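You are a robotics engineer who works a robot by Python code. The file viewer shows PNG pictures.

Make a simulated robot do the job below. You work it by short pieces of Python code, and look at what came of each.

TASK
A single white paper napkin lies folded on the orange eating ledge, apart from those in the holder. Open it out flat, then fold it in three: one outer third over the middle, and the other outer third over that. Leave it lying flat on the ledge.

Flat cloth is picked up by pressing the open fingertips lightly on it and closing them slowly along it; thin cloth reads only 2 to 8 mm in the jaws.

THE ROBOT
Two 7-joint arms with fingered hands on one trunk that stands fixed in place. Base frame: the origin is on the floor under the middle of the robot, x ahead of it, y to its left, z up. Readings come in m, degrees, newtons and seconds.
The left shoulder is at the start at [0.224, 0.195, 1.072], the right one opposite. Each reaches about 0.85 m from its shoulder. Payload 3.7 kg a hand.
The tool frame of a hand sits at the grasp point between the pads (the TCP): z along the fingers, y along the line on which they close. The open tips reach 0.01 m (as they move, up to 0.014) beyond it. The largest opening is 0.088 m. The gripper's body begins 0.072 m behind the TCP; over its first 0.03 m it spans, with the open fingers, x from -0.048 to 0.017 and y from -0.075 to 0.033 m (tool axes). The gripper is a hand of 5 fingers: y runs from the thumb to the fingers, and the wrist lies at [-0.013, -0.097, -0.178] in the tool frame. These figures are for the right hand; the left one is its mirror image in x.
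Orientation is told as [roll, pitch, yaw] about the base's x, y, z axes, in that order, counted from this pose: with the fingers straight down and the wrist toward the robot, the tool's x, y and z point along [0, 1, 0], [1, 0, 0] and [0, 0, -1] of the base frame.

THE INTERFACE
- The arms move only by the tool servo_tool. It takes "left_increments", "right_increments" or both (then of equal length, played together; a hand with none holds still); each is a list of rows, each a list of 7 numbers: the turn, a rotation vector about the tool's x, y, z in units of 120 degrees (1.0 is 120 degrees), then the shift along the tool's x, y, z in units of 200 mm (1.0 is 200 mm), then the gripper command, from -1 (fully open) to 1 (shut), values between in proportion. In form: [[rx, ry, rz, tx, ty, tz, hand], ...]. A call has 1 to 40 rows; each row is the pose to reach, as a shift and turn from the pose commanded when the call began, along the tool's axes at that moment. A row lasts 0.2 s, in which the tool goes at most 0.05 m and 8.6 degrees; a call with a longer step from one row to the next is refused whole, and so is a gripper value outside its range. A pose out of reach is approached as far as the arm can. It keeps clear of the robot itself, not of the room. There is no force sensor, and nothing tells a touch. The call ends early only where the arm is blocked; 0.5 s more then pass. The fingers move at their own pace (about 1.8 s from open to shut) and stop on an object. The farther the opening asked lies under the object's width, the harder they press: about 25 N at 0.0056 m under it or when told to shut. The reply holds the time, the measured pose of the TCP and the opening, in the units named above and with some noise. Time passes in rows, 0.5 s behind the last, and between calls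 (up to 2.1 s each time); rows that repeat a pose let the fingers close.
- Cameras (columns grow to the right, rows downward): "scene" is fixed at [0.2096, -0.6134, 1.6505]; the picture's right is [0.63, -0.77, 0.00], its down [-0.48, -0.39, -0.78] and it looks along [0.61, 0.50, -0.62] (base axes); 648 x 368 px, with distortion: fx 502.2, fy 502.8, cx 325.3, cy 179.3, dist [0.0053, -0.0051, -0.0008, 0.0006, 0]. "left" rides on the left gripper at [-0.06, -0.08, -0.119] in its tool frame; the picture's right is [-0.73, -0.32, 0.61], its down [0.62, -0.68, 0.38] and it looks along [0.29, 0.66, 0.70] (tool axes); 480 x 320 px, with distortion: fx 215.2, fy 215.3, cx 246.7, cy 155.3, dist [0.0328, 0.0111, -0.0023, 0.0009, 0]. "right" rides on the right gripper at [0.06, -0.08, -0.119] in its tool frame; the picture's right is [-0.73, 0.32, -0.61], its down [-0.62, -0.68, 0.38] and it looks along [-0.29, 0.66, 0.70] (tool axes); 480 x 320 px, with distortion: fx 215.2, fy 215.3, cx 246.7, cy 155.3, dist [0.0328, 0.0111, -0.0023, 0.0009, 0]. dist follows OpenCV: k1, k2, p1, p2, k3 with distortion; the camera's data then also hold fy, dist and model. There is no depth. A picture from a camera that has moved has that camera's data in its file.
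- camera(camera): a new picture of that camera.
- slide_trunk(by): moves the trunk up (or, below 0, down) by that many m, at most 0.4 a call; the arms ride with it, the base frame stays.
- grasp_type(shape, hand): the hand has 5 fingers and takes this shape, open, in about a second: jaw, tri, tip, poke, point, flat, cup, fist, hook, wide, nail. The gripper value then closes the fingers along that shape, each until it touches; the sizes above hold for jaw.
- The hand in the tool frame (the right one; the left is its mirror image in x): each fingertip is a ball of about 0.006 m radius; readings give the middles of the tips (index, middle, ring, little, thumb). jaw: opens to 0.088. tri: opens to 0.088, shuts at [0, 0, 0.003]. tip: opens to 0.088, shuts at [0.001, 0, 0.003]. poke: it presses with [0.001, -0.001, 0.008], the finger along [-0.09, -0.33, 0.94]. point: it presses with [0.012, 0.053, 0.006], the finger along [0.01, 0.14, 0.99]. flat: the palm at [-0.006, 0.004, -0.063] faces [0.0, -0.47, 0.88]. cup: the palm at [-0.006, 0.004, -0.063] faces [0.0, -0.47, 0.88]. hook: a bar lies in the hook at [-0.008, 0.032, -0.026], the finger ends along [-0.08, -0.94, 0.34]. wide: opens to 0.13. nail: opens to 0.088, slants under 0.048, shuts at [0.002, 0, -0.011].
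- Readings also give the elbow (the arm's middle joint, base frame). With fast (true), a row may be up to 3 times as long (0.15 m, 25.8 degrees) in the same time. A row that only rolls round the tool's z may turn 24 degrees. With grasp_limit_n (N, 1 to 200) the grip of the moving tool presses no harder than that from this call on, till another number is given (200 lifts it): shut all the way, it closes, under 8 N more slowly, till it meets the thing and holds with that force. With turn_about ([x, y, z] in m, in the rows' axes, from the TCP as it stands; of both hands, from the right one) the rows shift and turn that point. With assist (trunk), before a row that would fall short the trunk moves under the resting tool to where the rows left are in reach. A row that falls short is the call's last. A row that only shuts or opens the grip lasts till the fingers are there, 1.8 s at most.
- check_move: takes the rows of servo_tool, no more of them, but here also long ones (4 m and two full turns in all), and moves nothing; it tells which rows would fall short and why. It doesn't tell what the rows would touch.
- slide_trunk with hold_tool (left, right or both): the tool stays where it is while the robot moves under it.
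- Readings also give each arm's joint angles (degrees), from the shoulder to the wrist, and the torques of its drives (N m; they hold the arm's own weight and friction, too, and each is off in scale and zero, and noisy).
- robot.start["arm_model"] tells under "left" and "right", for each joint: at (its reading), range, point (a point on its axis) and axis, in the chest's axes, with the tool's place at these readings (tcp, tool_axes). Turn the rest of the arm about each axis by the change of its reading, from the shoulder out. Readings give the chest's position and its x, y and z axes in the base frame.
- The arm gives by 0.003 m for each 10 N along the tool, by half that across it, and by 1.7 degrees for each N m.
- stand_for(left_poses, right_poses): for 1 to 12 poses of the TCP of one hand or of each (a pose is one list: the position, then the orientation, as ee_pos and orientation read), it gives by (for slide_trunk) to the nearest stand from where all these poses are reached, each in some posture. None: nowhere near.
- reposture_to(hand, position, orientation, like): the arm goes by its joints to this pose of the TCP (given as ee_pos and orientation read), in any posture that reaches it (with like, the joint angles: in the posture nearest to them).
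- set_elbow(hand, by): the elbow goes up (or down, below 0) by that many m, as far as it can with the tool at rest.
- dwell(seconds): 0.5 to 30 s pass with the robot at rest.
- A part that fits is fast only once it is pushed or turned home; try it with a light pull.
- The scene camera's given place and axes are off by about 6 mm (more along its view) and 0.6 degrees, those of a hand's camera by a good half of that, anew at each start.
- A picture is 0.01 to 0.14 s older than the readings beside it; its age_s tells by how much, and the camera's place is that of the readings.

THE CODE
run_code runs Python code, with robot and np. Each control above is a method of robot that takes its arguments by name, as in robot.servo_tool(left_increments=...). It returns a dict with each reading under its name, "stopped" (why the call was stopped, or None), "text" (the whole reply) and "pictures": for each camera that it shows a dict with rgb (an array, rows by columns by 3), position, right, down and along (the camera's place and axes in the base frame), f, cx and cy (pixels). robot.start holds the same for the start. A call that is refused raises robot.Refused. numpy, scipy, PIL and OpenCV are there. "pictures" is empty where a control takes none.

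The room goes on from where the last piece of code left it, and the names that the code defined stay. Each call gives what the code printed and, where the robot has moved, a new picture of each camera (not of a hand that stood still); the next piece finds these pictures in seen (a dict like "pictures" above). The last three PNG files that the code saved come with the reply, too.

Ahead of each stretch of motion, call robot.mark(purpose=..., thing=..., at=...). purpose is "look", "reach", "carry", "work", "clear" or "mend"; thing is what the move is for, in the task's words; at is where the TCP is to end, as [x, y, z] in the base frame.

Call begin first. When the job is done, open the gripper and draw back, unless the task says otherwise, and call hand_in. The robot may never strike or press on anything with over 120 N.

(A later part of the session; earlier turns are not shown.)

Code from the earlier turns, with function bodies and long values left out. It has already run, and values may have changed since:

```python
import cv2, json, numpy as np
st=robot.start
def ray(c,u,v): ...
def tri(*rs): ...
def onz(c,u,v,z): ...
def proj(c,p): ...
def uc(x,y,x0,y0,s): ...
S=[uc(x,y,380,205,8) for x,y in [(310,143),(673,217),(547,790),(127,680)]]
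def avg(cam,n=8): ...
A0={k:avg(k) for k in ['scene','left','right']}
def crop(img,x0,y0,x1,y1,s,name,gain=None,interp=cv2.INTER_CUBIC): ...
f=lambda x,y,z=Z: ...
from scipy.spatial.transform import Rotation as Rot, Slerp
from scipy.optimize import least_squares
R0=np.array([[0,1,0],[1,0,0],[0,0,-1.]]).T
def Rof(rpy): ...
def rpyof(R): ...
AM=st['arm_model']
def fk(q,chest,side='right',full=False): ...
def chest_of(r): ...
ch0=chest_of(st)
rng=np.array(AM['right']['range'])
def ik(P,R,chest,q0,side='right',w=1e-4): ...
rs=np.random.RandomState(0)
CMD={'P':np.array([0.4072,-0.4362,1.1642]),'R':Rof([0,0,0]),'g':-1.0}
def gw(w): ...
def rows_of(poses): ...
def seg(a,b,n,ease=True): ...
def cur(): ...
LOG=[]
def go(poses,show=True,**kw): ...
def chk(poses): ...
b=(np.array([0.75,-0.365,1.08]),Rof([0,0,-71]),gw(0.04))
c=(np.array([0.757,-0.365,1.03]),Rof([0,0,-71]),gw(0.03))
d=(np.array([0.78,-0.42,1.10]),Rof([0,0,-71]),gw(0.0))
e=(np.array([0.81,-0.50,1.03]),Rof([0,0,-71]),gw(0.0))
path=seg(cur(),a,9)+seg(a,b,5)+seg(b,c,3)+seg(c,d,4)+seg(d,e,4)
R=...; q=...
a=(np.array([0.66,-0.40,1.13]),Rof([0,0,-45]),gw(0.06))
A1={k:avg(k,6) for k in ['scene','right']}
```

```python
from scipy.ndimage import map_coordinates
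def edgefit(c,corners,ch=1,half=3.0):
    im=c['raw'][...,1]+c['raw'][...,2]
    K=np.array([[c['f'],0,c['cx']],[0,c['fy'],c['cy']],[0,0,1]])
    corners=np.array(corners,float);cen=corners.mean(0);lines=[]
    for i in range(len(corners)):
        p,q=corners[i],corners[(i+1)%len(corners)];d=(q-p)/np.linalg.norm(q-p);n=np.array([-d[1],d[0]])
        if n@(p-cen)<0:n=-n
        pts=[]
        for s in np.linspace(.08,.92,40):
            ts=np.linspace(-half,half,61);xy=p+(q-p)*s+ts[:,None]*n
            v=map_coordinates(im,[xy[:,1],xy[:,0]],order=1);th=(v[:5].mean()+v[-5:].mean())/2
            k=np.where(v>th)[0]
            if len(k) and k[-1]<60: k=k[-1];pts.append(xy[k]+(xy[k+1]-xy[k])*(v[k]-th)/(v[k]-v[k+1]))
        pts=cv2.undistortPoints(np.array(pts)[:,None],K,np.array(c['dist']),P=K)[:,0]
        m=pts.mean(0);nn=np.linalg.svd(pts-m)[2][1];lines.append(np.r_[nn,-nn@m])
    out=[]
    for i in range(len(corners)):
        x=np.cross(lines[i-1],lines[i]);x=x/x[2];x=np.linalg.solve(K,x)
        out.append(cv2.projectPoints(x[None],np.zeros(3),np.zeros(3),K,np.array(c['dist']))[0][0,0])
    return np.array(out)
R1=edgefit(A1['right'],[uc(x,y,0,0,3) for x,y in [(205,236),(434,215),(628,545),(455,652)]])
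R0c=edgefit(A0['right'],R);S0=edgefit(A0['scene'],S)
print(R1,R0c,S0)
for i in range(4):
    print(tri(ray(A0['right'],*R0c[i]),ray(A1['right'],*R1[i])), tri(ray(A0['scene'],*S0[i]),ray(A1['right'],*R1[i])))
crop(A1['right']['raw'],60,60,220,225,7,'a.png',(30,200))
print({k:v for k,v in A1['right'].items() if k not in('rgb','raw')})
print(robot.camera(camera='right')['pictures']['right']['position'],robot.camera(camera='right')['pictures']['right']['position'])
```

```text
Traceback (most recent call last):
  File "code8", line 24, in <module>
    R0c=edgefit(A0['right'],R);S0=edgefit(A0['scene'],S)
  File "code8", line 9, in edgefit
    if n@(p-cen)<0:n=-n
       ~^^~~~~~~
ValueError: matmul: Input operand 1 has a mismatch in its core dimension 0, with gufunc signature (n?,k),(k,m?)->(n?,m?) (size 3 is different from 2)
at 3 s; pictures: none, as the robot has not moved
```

```python
Rp=[uc(x,y,200,20,9) for x,y in [(255,119),(499,302),(467,736),(169,556)]]
R0c=edgefit(A0['right'],Rp);S0=edgefit(A0['scene'],S)
print(R1,R0c,S0)
for i in range(4):
    print(tri(ray(A0['right'],*R0c[i]),ray(A1['right'],*R1[i])), tri(ray(A0['scene'],*S0[i]),ray(A1['right'],*R1[i])))
crop(A1['right']['raw'],60,60,220,225,7,'a.png',(30,200))
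print({k:v for k,v in A1['right'].items() if k not in('rgb','raw')})
print(robot.camera(camera='right')['pictures']['right']['position'],robot.camera(camera='right')['pictures']['right']['position'])
```

```text
[[ 67.6618  77.823 ]
 [143.5687  71.0909]
 [209.2051 181.8455]
 [150.3532 217.1727]] [[227.7886  32.604 ]
 [254.8365  52.7895]
 [251.1896 101.683 ]
 [218.1544  81.3121]] [[417.7973 221.975 ]
 [463.643  231.4984]
 [447.4257 303.4942]
 [395.5812 289.4033]]
(array([ 0.8169, -0.3191,  1.0246]), [0.0013, 0.0013]) (array([ 0.8209, -0.3218,  1.0281]), [0.005, 0.005])
(array([ 0.8451, -0.3906,  1.0254]), [0.0012, 0.0012]) (array([ 0.8565, -0.3956,  1.0218]), [0.0055, 0.0055])
(array([ 0.6971, -0.4451,  1.022 ]), [0.0009, 0.0009]) (array([ 0.7004, -0.4484,  1.0228]), [0.0036, 0.0036])
(array([ 0.6704, -0.371 ,  1.0216]), [0.0011, 0.0011]) (array([ 0.6723, -0.3728,  1.0256]), [0.0027, 0.0027])
{'position': array([ 0.6443, -0.3017,  1.2491]), 'right': array([-0.2836, -0.74  ,  0.6099]), 'down': array([-0.9224,  0.0365, -0.3845]), 'along': array([ 0.2624, -0.6716, -0.6929]), 'f': 215.2, 'cx': 246.7, 'cy': 155.3, 'fy': 215.3, 'dist': array([ 0.0328,  0.0111, -0.0023,  0.0009,  0.    ]), 'model': 'radial', 'age_s': 0.045}
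[ 0.6443 -0.3017  1.2491] [ 0.6443 -0.3017  1.2491]
at 3 s; pictures: a.png
```

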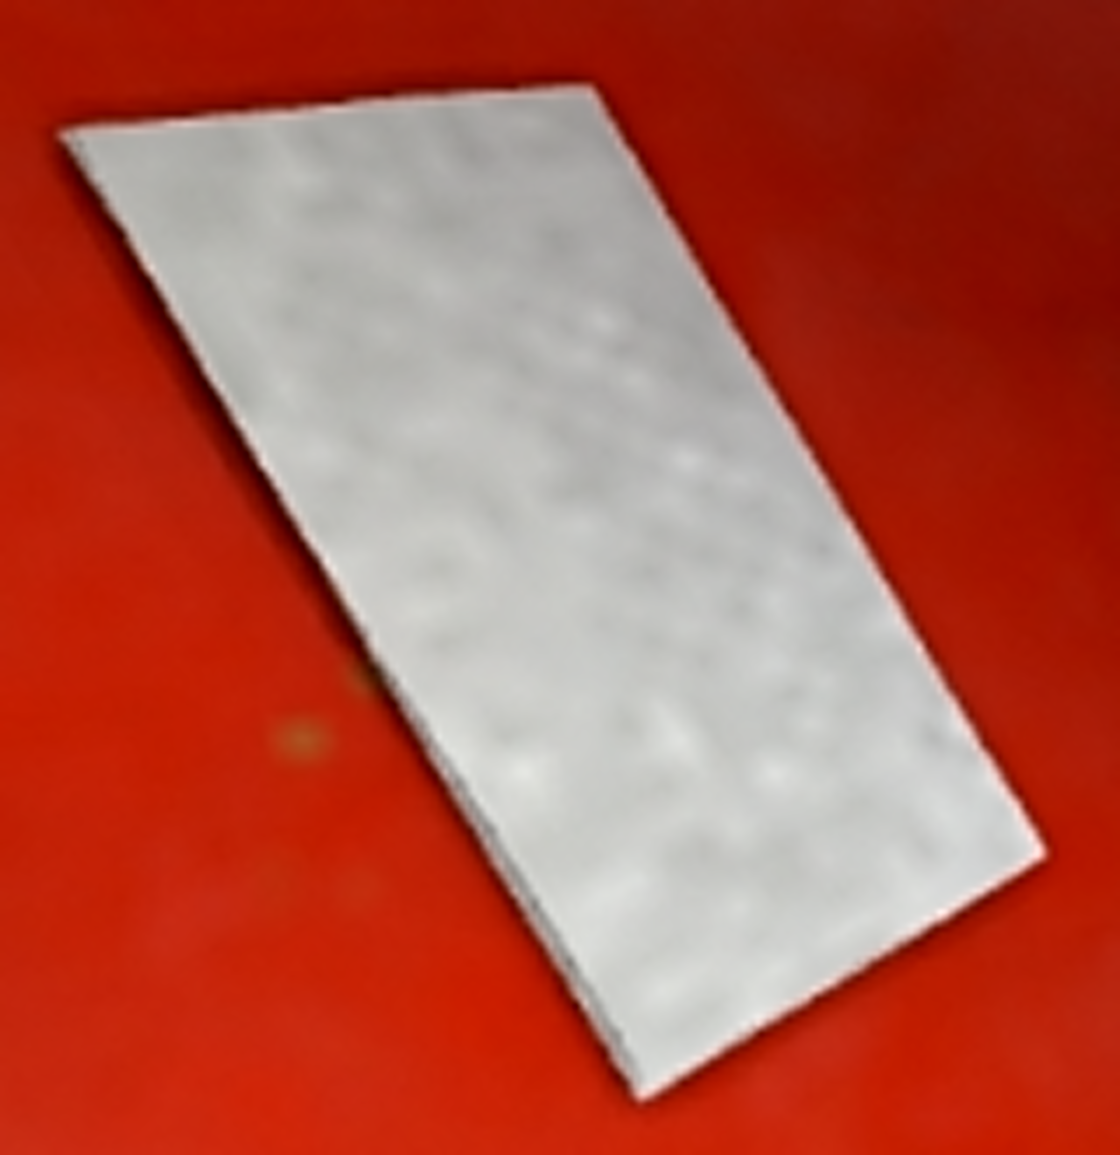

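```python
U=np.array([np.cos(np.radians(19.5)),np.sin(np.radians(19.5)),0]);V=np.array([U[1],-U[0],0]);Zh=np.array([0,0,1.])
M0=np.array([0.7445,-0.345,0])  # mid of the open edge
b=(M0+V*0.02+Zh*1.065,Rof([0,0,-70.5]),gw(0.04))
r=go(seg(cur(),b,5))
A2={k:avg(k,6) for k in ['scene','right','left']}
crop(A2['right']['raw'],0,0,480,320,3,'a.png')
```

```text
stopped None t 4.6 pos [0.7522, -0.3647, 1.063] err [ 0.001  -0.0008 -0.002 ] ori [-0.1, -0.2, -70.3] w 0.0401
 tips [[0.0051, 0.0265, 0.0039], [-0.0097, 0.0259, 0.0029], [-0.0225, 0.0268, 0.0003], [-0.0365, 0.0278, -0.0104], [-0.0005, -0.0269, 0.0021]]
 q [-5.3, 140.5, 41.8, 83.4, -90.3, 88.8, -81.0] elbow [0.4207, -0.3903, 1.2582] tq [15.18, 5.72, 5.94, -3.62, -0.31, 0.0, 0.03]
at 5 s; pictures: scene, right, a.png
```

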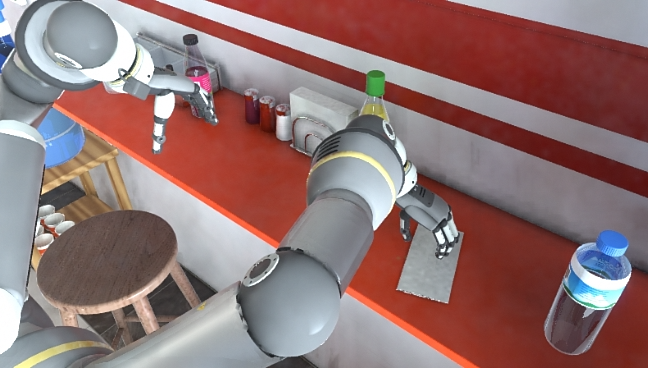

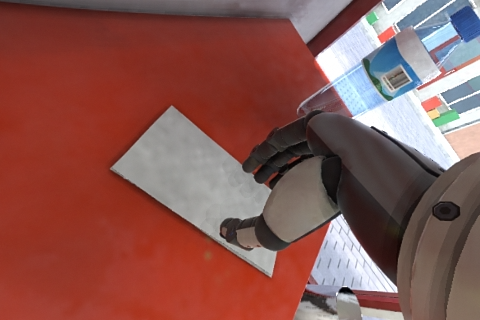

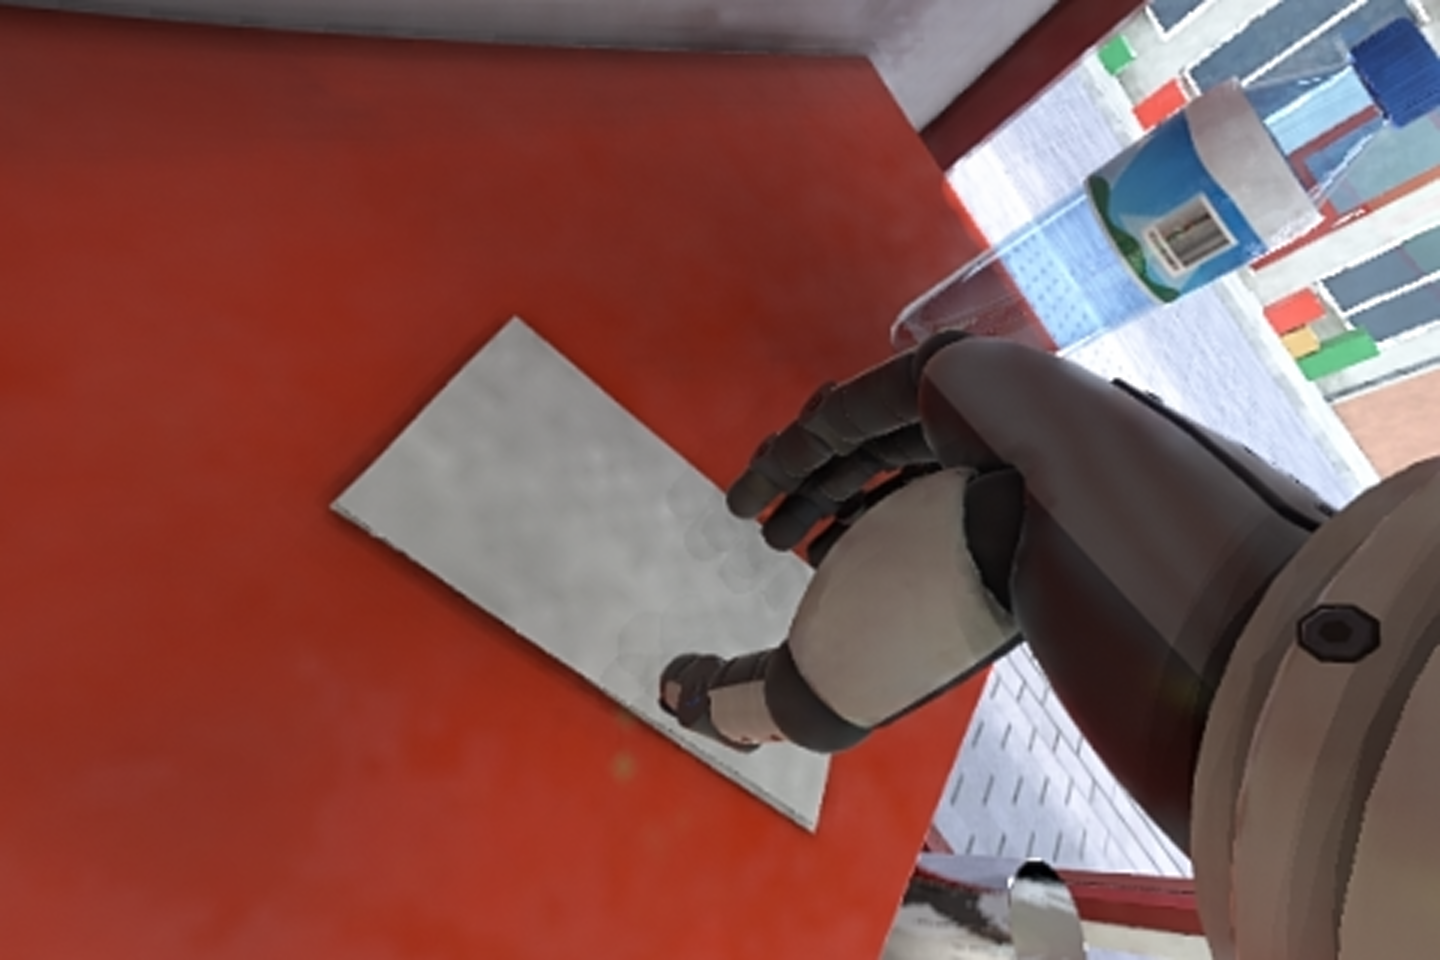

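```python
crop(A2['right']['raw'],100,150,200,230,14,'a.png',(20,170))
crop(A2['right']['raw'],190,205,290,285,14,'b.png',(20,170))
crop(A2['right']['raw'],150,95,280,200,10,'c.png',(20,170))
print(A2['right']['position'])
```

```text
[ 0.7804 -0.2712  1.1819]
at 5 s; pictures: a.png, b.png, c.png
```

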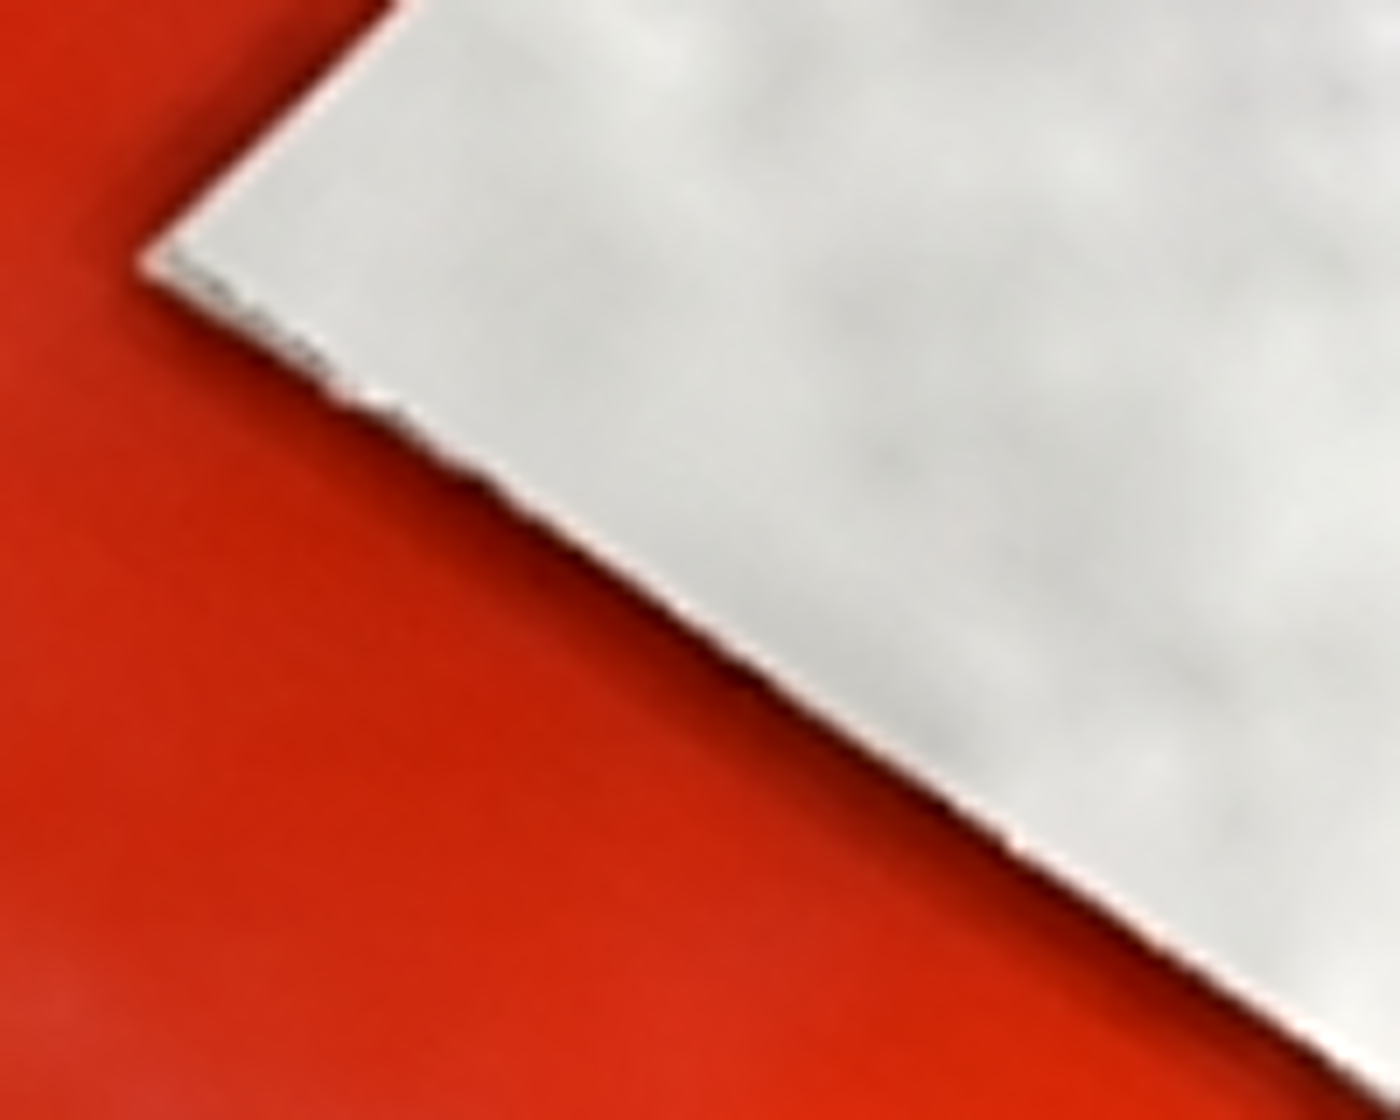

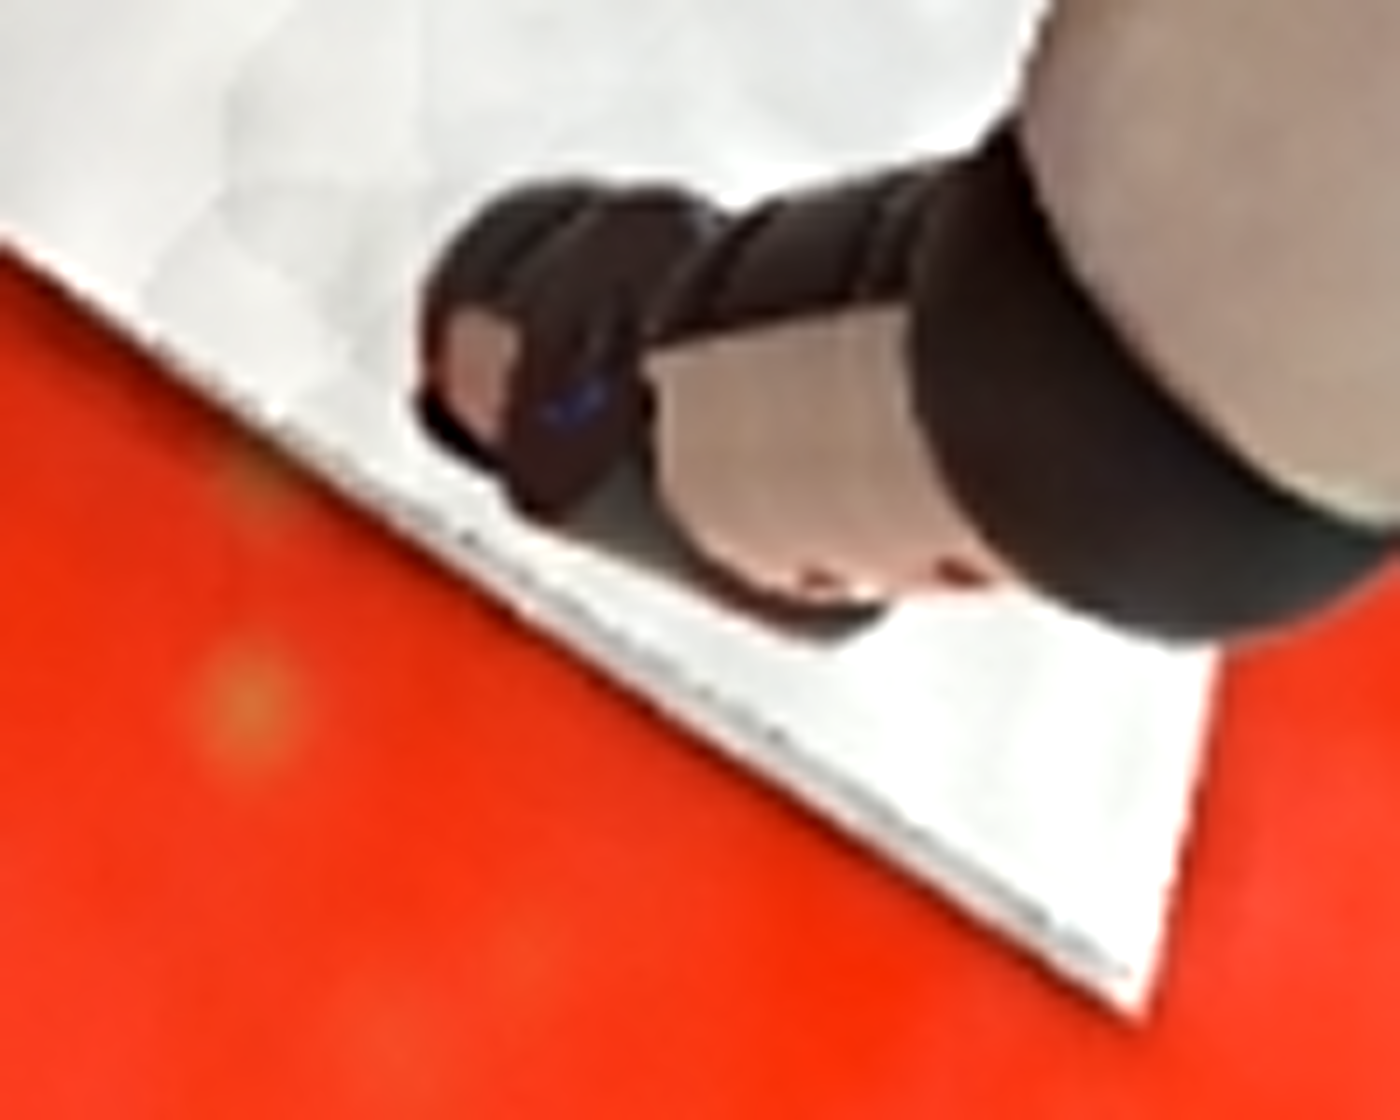

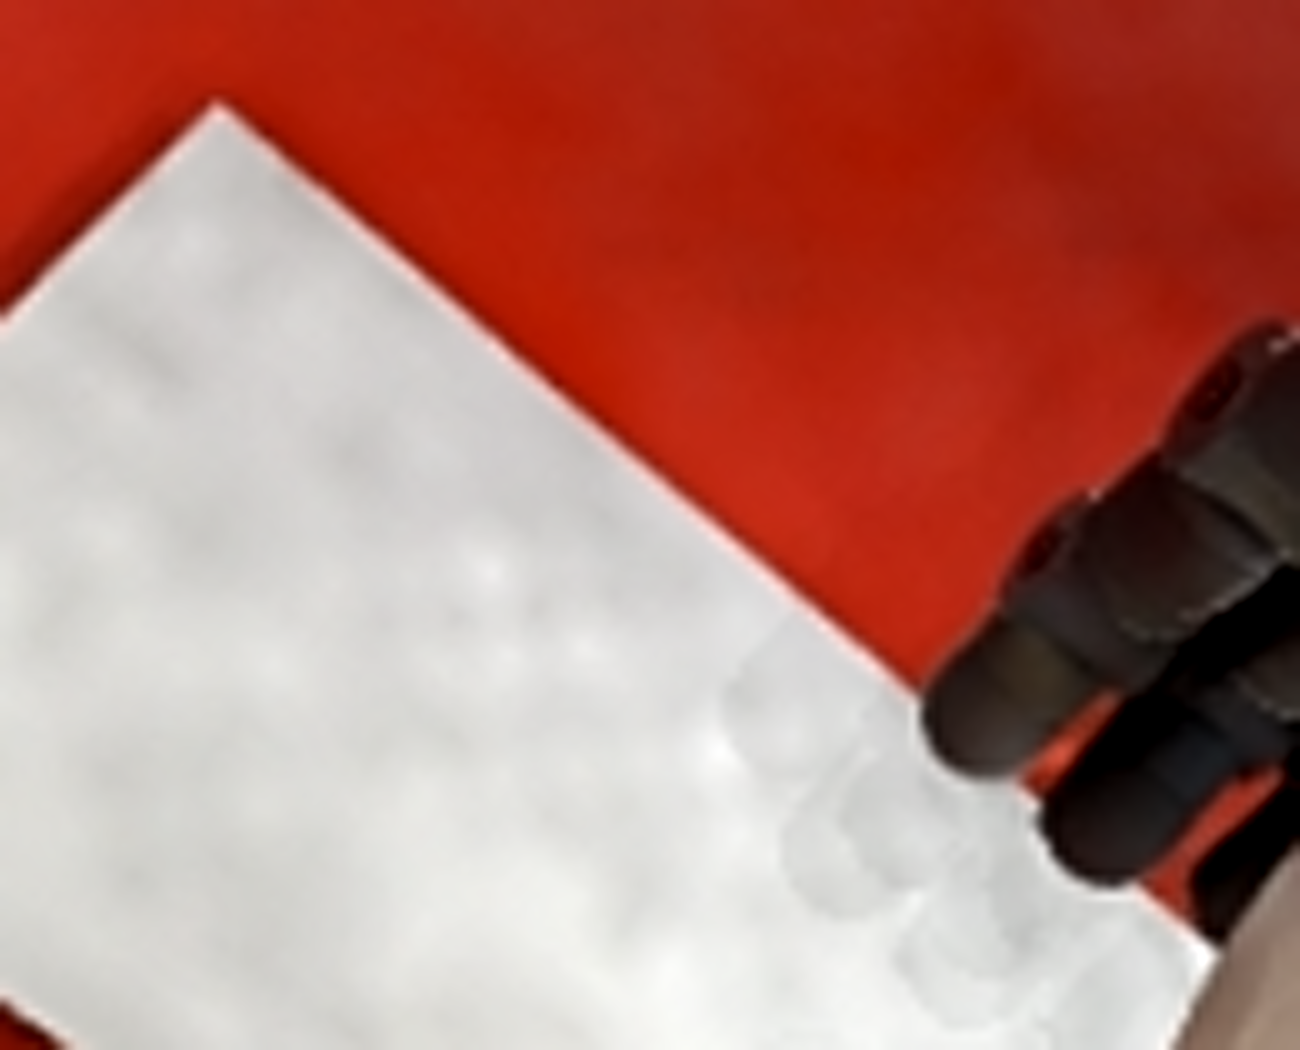

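```python
def spot(c,u,v,rad=5):
    im=c['raw'][...,1];x0,y0=int(round(u)),int(round(v))
    w=im[y0-rad:y0+rad+1,x0-rad:x0+rad+1];w=w-np.median(w);w=np.clip(w-0.35*w.max(),0,None)
    yy,xx=np.mgrid[-rad:rad+1,-rad:rad+1];return (x0+(w*xx).sum()/w.sum(),y0+(w*yy).sum()/w.sum())
cams={'s':A0['scene'],'r0':A0['right'],'r1':A1['right'],'r2':A2['right'],'l':A0['left']}
obs=[]
for i,n in enumerate('ABCD'):
    obs+=[('s',n,S0[i],.5),('r0',n,R0c[i],.5),('r1',n,R1[i],.5)]
obs+=[('r2','A',uc(133,263,100,150,14),.5),('r2','B',uc(218,97,150,95,10),.5),('r2','D',uc(1143,1026,190,205,14),.5),('l','A',uc(122,330,375,0,14),.7)]
obs+=[('s','sp',spot(cams['s'],*uc(133,461,385,212,10),2),.3),('r0','sp',spot(cams['r0'],*uc(82,342,210,25,11),2),.4),('r1','sp',spot(cams['r1'],*uc(303,740,60,60,7),4),.3),('r2','sp',spot(cams['r2'],*uc(250,710,190,205,14),6),.3),('l','sp',spot(cams['l'],*uc(988,422,375,0,14),4),.3)]
obs+=[('r1','E',uc(906,226,0,0,3),.8),('r2','E',uc(868,57,0,0,3),.8)]
names=['A','B','C','D','sp','E']
X0=np.array([[0.817,-0.319,1.023],[0.845,-0.391,1.023],[0.697,-0.445,1.022],[0.670,-0.371,1.022],[0.725,-0.338,1.02],[0.95,-0.9,1.02]])
def adj(c,d):
    Rc=np.array([c['right'],c['down'],c['along']]).T;c=dict(c)
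    c['position']=c['position']+Rc@d[:3];Rc=Rc@Rot.from_rotvec(d[3:]).as_matrix()
    c['right'],c['down'],c['along']=Rc.T;return c
# fingertip centres seen by the hand camera
r2=LOG[-1][1];Pm=np.array(r2['right_ee_pos']);Rm=Rof(r2['right_orientation'])
tipobs=[(Pm+Rm@np.array([0.005,0.0262,0.004]),uc(982,718,150,95,10)),(Pm+Rm@np.array([-0.0093,0.026,0.003]),uc(1103,824,150,95,10))]
print([ (proj(cams['r2'],p),o) for p,o in tipobs])
def build(x):
    dr,ds,dl=x[:6],x[6:12],x[12:18];e=x[18:36].reshape(3,6)
    return {'s':adj(cams['s'],ds),'l':adj(cams['l'],dl),**{f'r{i}':adj(cams[f'r{i}'],dr+e[i]) for i in range(3)}}
def res(x,usetip=True):
    cs=build(x);X=x[36:].reshape(-1,3);o=[]
    for k,n,p,s in obs:o+=list((proj(cs[k],X[names.index(n)])[0]-p)/s)
    if usetip:
        for p,q_ in tipobs:o+=list((proj(cs['r2'],p)[0]-q_)/0.8)
    o+=list(x[:3]/.002)+list(x[3:6]/.004)+list(x[6:9]/.005)+list(x[9:12]/.007)+list(x[12:15]/.002)+list(x[15:18]/.004)
    e=x[18:36].reshape(3,6);o+=list(e[:,:3].ravel()/.0004)+list(e[:,3:].ravel()/.0015)
    o+=list((X[:4,2]-X[4,2]-0.002)/.001)+[(X[5,2]-X[4,2])/.001]
    return np.array(o)
for ut in (False,True):
    s=least_squares(res,np.r_[np.zeros(36),X0.ravel()],args=(ut,),x_scale=1e-3)
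    cov=np.linalg.inv(s.jac.T@s.jac)
    print(s.cost,s.x[:18].reshape(3,6));print(s.x[36:].reshape(-1,3));print(np.sqrt(np.diag(cov))[36:].reshape(-1,3)[4])
DR,DS,DL=s.x[:6],s.x[6:12],s.x[12:18]
```

```text
[(array([[242.8935, 166.9185]]), (247.75, 166.35)), (array([[256.552 , 177.4886]]), (259.85, 176.95))]
12.315028420219004 [[ 0.0003  0.0015 -0.0035 -0.0026  0.0008  0.0011]
 [-0.0004  0.002   0.0092 -0.0074 -0.0073 -0.0002]
 [ 0.0014  0.0005 -0.0002  0.0001  0.0024  0.0023]]
[[ 0.8173 -0.319   1.023 ]
 [ 0.8461 -0.3923  1.0234]
 [ 0.6943 -0.4459  1.0222]
 [ 0.6676 -0.3711  1.022 ]
 [ 0.7251 -0.3377  1.0212]
 [ 0.946  -0.8021  1.021 ]]
[0.0011 0.0012 0.002 ]
17.51407387952915 [[-0.0027 -0.     -0.0032 -0.0041  0.0031  0.0035]
 [-0.0006  0.0017  0.0092 -0.0069 -0.006   0.0013]
 [ 0.0005  0.0007  0.0009 -0.0006  0.0001  0.0023]]
[[ 0.8205 -0.3183  1.0208]
 [ 0.8492 -0.392   1.0212]
 [ 0.6967 -0.4454  1.0199]
 [ 0.6701 -0.3701  1.0197]
 [ 0.728  -0.3368  1.0189]
 [ 0.9487 -0.8052  1.0187]]
[0.0006 0.001  0.0011]
at 5 s; pictures: none, as the robot has not moved
```

```python
YAW=-70.7
U=np.array([np.cos(np.radians(90+YAW)),np.sin(np.radians(90+YAW)),0]);V=np.array([U[1],-U[0],0])
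M0=np.array([0.7447,-0.3445,0])
def W(u,v,z): return M0+U*u+V*v+Zh*z
def uvz(p): p=np.array(p);return np.stack([(p-M0)@U,(p-M0)@V,p[...,2]],-1)
def RT(tilt=0,side=0,yaw=0): return Rof([0,0,YAW+yaw])@Rot.from_euler('x',tilt,degrees=True).as_matrix()@Rot.from_euler('y',side,degrees=True).as_matrix()
def tipsw(r):
    return uvz(np.array(r['right_ee_pos'])+np.array(r['right_fingertips'])@Rof(r['right_orientation']).T)
def snap(n=4,cams=('scene','right')):
    o={k:avg(k,n) for k in cams}
    if 'right' in o:o['right']=adj(o['right'],DR)
    if 'scene' in o:o['scene']=adj(o['scene'],DS)
    if 'left' in o:o['left']=adj(o['left'],DL)
    return o
r=go(seg(cur(),(W(0,0.0245,1.037),RT(-2),gw(0.028)),4))
print(tipsw(r))
A3=snap()
crop(A3['right']['raw'],130,120,330,300,7,'a.png',(10,200))
crop(A3['scene']['raw'],380,190,490,320,8,'b.png')
```

```text
stopped None t 6.0 pos [0.7527, -0.369, 1.0359] err [-0.0001 -0.0014 -0.0011] ori [0.0, -2.0, -70.7] w 0.0283
 tips [[0.0058, 0.0186, 0.003], [-0.0082, 0.0195, 0.0027], [-0.023, 0.0214, -0.0006], [-0.0363, 0.0224, -0.01], [0.0002, -0.0213, 0.0016]]
 q [-7.8, 139.1, 42.3, 86.2, -94.4, 88.2, -77.2] elbow [0.4248, -0.4005, 1.2482] tq [15.12, 6.93, 6.16, -3.59, -0.45, 0.14, -0.05]
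[[ 0.0053  0.0445  1.0336]
 [-0.0087  0.0453  1.0339]
 [-0.0235  0.0471  1.0372]
 [-0.0368  0.0478  1.0467]
 [-0.0003  0.0045  1.0336]]
at 6 s; pictures: scene, right, a.png, b.png
```

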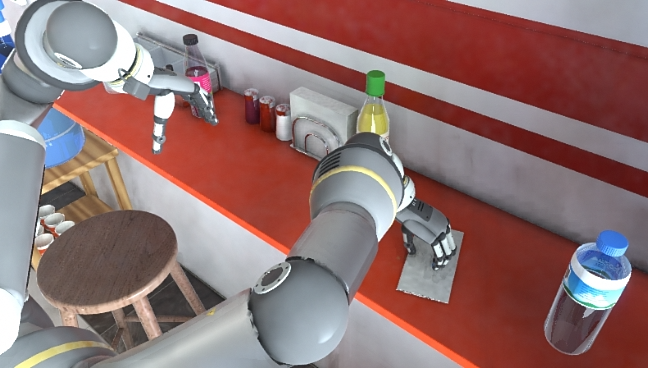

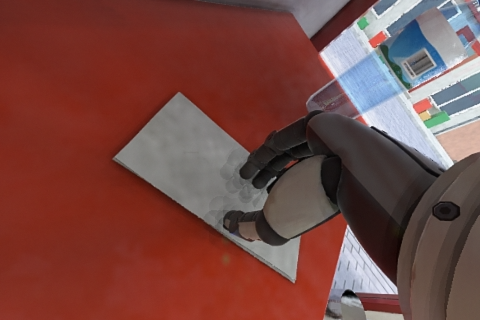

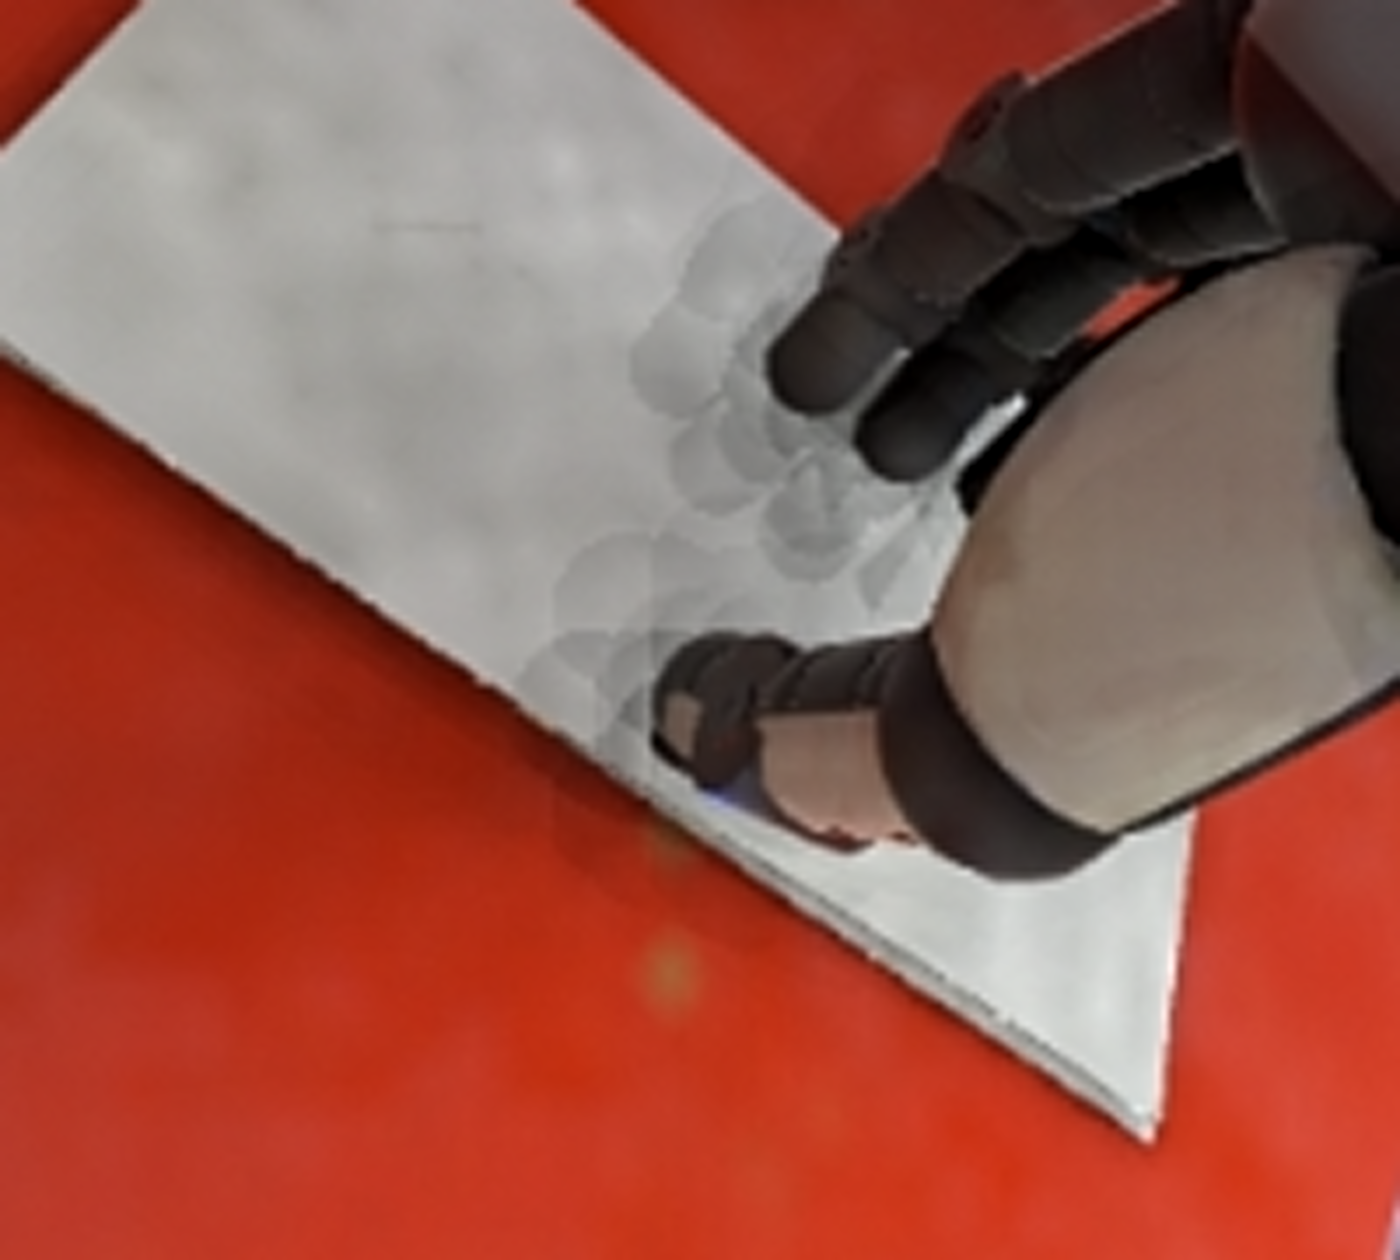

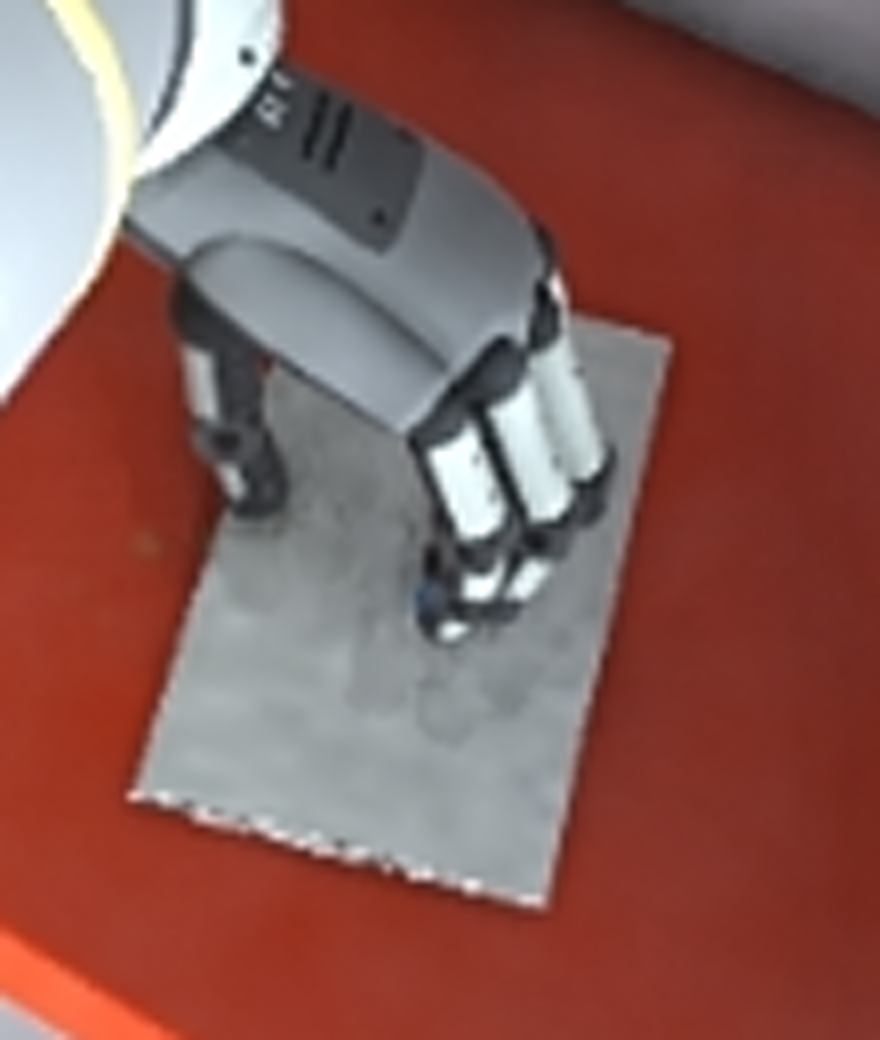

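```python
A3r=avg('right',6)
crop(A3r['raw'],100,80,200,180,10,'a.png',(10,200))
crop(A3r['raw'],225,140,285,200,16,'b.png',(10,160))
print(A3r['position'],LOG[-1][1]['right_ee_pos'])
```

```text
[ 0.7807 -0.27    1.1526] [0.7527, -0.369, 1.0359]
at 6 s; pictures: a.png, b.png
```

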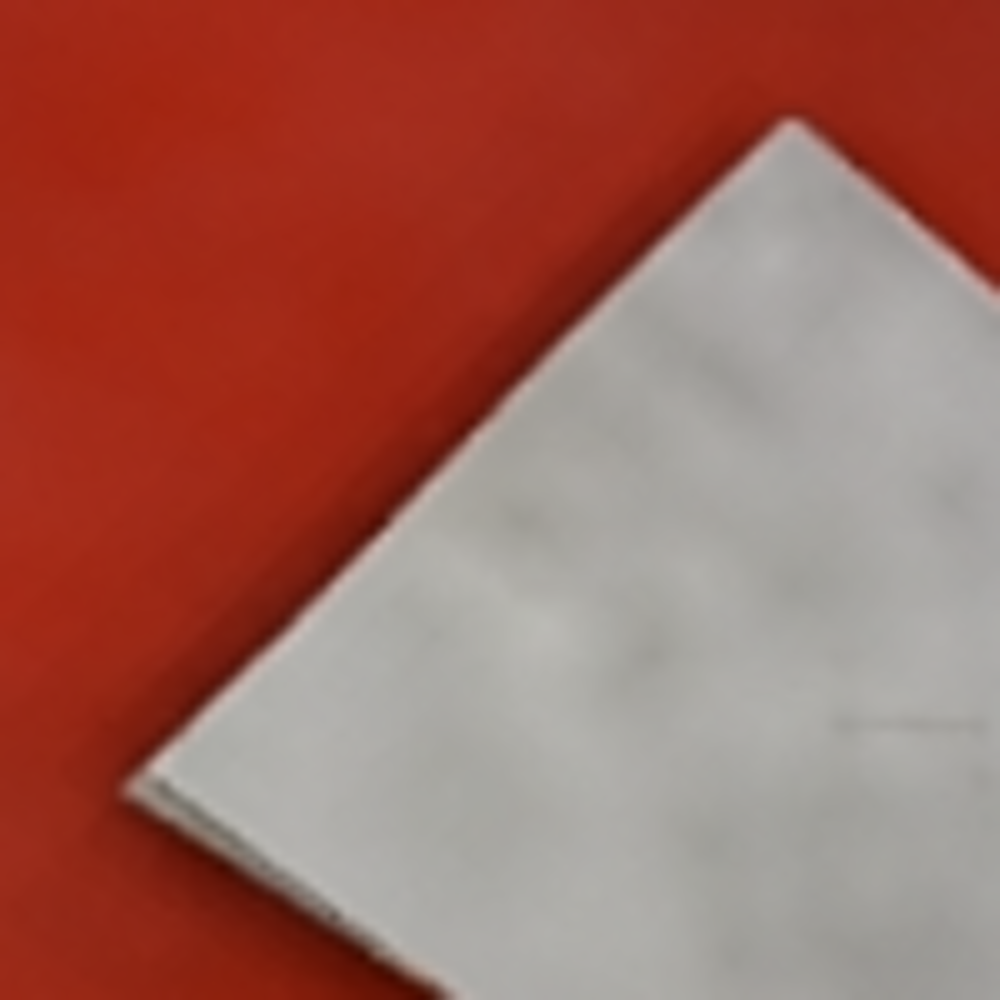

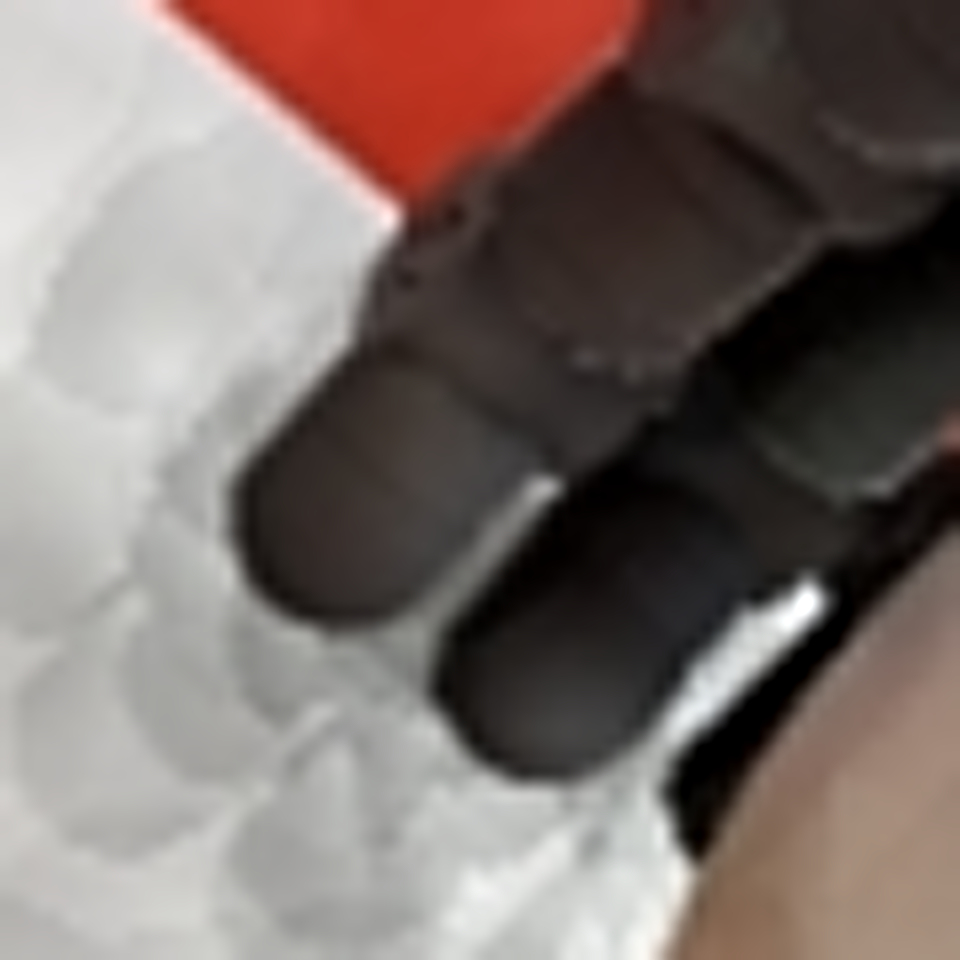

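```python
cams['r3']=A3r
obs3=obs+[('r3','A',uc(118,792,100,80,10),.5),('r3','B',uc(793,110,100,80,10),.5),('r3','D',uc(1155,1146,130,120,7),.5),('r3','sp',spot(A3r,*uc(672,975,130,120,7),7),.3)]
r3=LOG[-1][1];Pm=np.array(r3['right_ee_pos']);Rm=Rof(r3['right_orientation'])
tip3=[('r3',Pm+Rm@np.array([0.005,0.0198,0.0033]),uc(342,520,225,140,16)),('r3',Pm+Rm@np.array([-0.009,0.020,0.003]),uc(543,672,225,140,16)),('s',Pm+Rm@np.array([0,-0.021,0.002]),uc(256,490,380,190,8))]+[('r2',)+t for t in tipobs]
def build(x):
    dr,ds,dl=x[:6],x[6:12],x[12:18];e=x[18:42].reshape(4,6)
    return {'s':adj(cams['s'],ds),'l':adj(cams['l'],dl),**{f'r{i}':adj(cams[f'r{i}'],dr+e[i]) for i in range(4)}}
def res(x,usetip=True):
    cs=build(x);X=x[42:].reshape(-1,3);o=[]
    for k,n,p,s in obs3:o+=list((proj(cs[k],X[names.index(n)])[0]-p)/s)
    if usetip:
        for k,p,q_ in tip3:o+=list((proj(cs[k],p)[0]-q_)/1.0)
    o+=list(x[:3]/.003)+list(x[3:6]/.005)+list(x[6:9]/.006)+list(x[9:12]/.008)+list(x[12:15]/.003)+list(x[15:18]/.005)
    e=x[18:42].reshape(4,6);o+=list(e[:,:3].ravel()/.0005)+list(e[:,3:].ravel()/.0015)
    o+=list((X[:4,2]-X[4,2]-0.002)/.001)+[(X[5,2]-X[4,2])/.001]
    return np.array(o)
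for ut in (False,True):
    s=least_squares(res,np.r_[np.zeros(42),X0.ravel()],args=(ut,),x_scale=1e-3)
    cov=np.linalg.inv(s.jac.T@s.jac)
    print(s.cost,s.x[:18].reshape(3,6));print(uvz(s.x[42:].reshape(-1,3)));print(np.sqrt(np.diag(cov))[42:].reshape(-1,3)[4])
    cs=build(s.x);print([(proj(cs[k],p)[0]-q_).round(1) for k,p,q_ in tip3])
DR,DS,DL=s.x[:6],s.x[6:12],s.x[12:18]
```

```text
12.115704253473185 [[-0.0002  0.0015 -0.0049 -0.0023 -0.0004  0.0004]
 [-0.0009  0.002   0.0103 -0.0071 -0.0081 -0.0008]
 [ 0.0013  0.0011  0.0003 -0.0008  0.0013  0.002 ]]
[[ 0.0777 -0.0017  1.0226]
 [ 0.0806  0.0772  1.0232]
 [-0.0807  0.0777  1.0222]
 [-0.0813 -0.0018  1.022 ]
 [-0.0158 -0.0144  1.0211]
 [ 0.0398  0.4967  1.0208]]
[0.0014 0.0015 0.0027]
[array([-3.5, -2.3]), array([-3.2, -1.8]), array([ 0.8, -1.6]), array([-4. , -2.7]), array([-2.8, -3. ])]
15.975960272883245 [[-0.0031 -0.0007 -0.0054 -0.0039  0.0033  0.0037]
 [-0.0011  0.0009  0.0103 -0.0059 -0.0065  0.0015]
 [ 0.      0.0007  0.0017 -0.0004 -0.0009  0.0017]]
[[ 0.0812 -0.0012  1.0218]
 [ 0.0837  0.0779  1.0226]
 [-0.078   0.0779  1.0213]
 [-0.0783 -0.002   1.0211]
 [-0.0125 -0.0143  1.0202]
 [ 0.041   0.5013  1.02  ]]
[0.0005 0.0009 0.0009]
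[array([-0.3, -0.1]), array([-0.1,  0.3]), array([ 0.3, -0.6]), array([-0.8, -0.3]), array([ 0.2, -0.8])]
at 6 s; pictures: none, as the robot has not moved
```

```python
robot.mark(purpose="reach",thing="top layer of the napkin",at=list(W(0,0.0245,1.0315)))
r=go(seg(cur(),(W(0,0.0245,1.0315),RT(-2),gw(0.028)),3))
print(tipsw(r))
def look(n=4):
    A=snap(n)
    crop(A['right']['raw'],100,80,330,300,6,'a.png',(10,200))
    crop(A['scene']['raw'],380,190,540,340,7,'b.png')
    return A
A4=look()
```

```text
stopped None t 6.9 pos [0.7519, -0.3682, 1.0319] err [-0.0009 -0.0006  0.0004] ori [0.0, -2.0, -70.7] w 0.0283
 tips [[0.0052, 0.0201, 0.0029], [-0.0082, 0.0195, 0.0027], [-0.023, 0.0214, -0.0006], [-0.0363, 0.0224, -0.01], [-0.0002, -0.021, 0.0029]]
 q [-8.2, 139.1, 42.1, 86.5, -94.6, 87.8, -76.7] elbow [0.4268, -0.3994, 1.2424] tq [13.55, 6.13, 5.44, -3.21, -0.24, 0.0, -0.01]
[[ 0.0042  0.0449  1.0297]
 [-0.0092  0.0443  1.0299]
 [-0.024   0.0461  1.0332]
 [-0.0373  0.0468  1.0427]
 [-0.0012  0.0039  1.0283]]
at 7 s; pictures: scene, right, a.png, b.png
```

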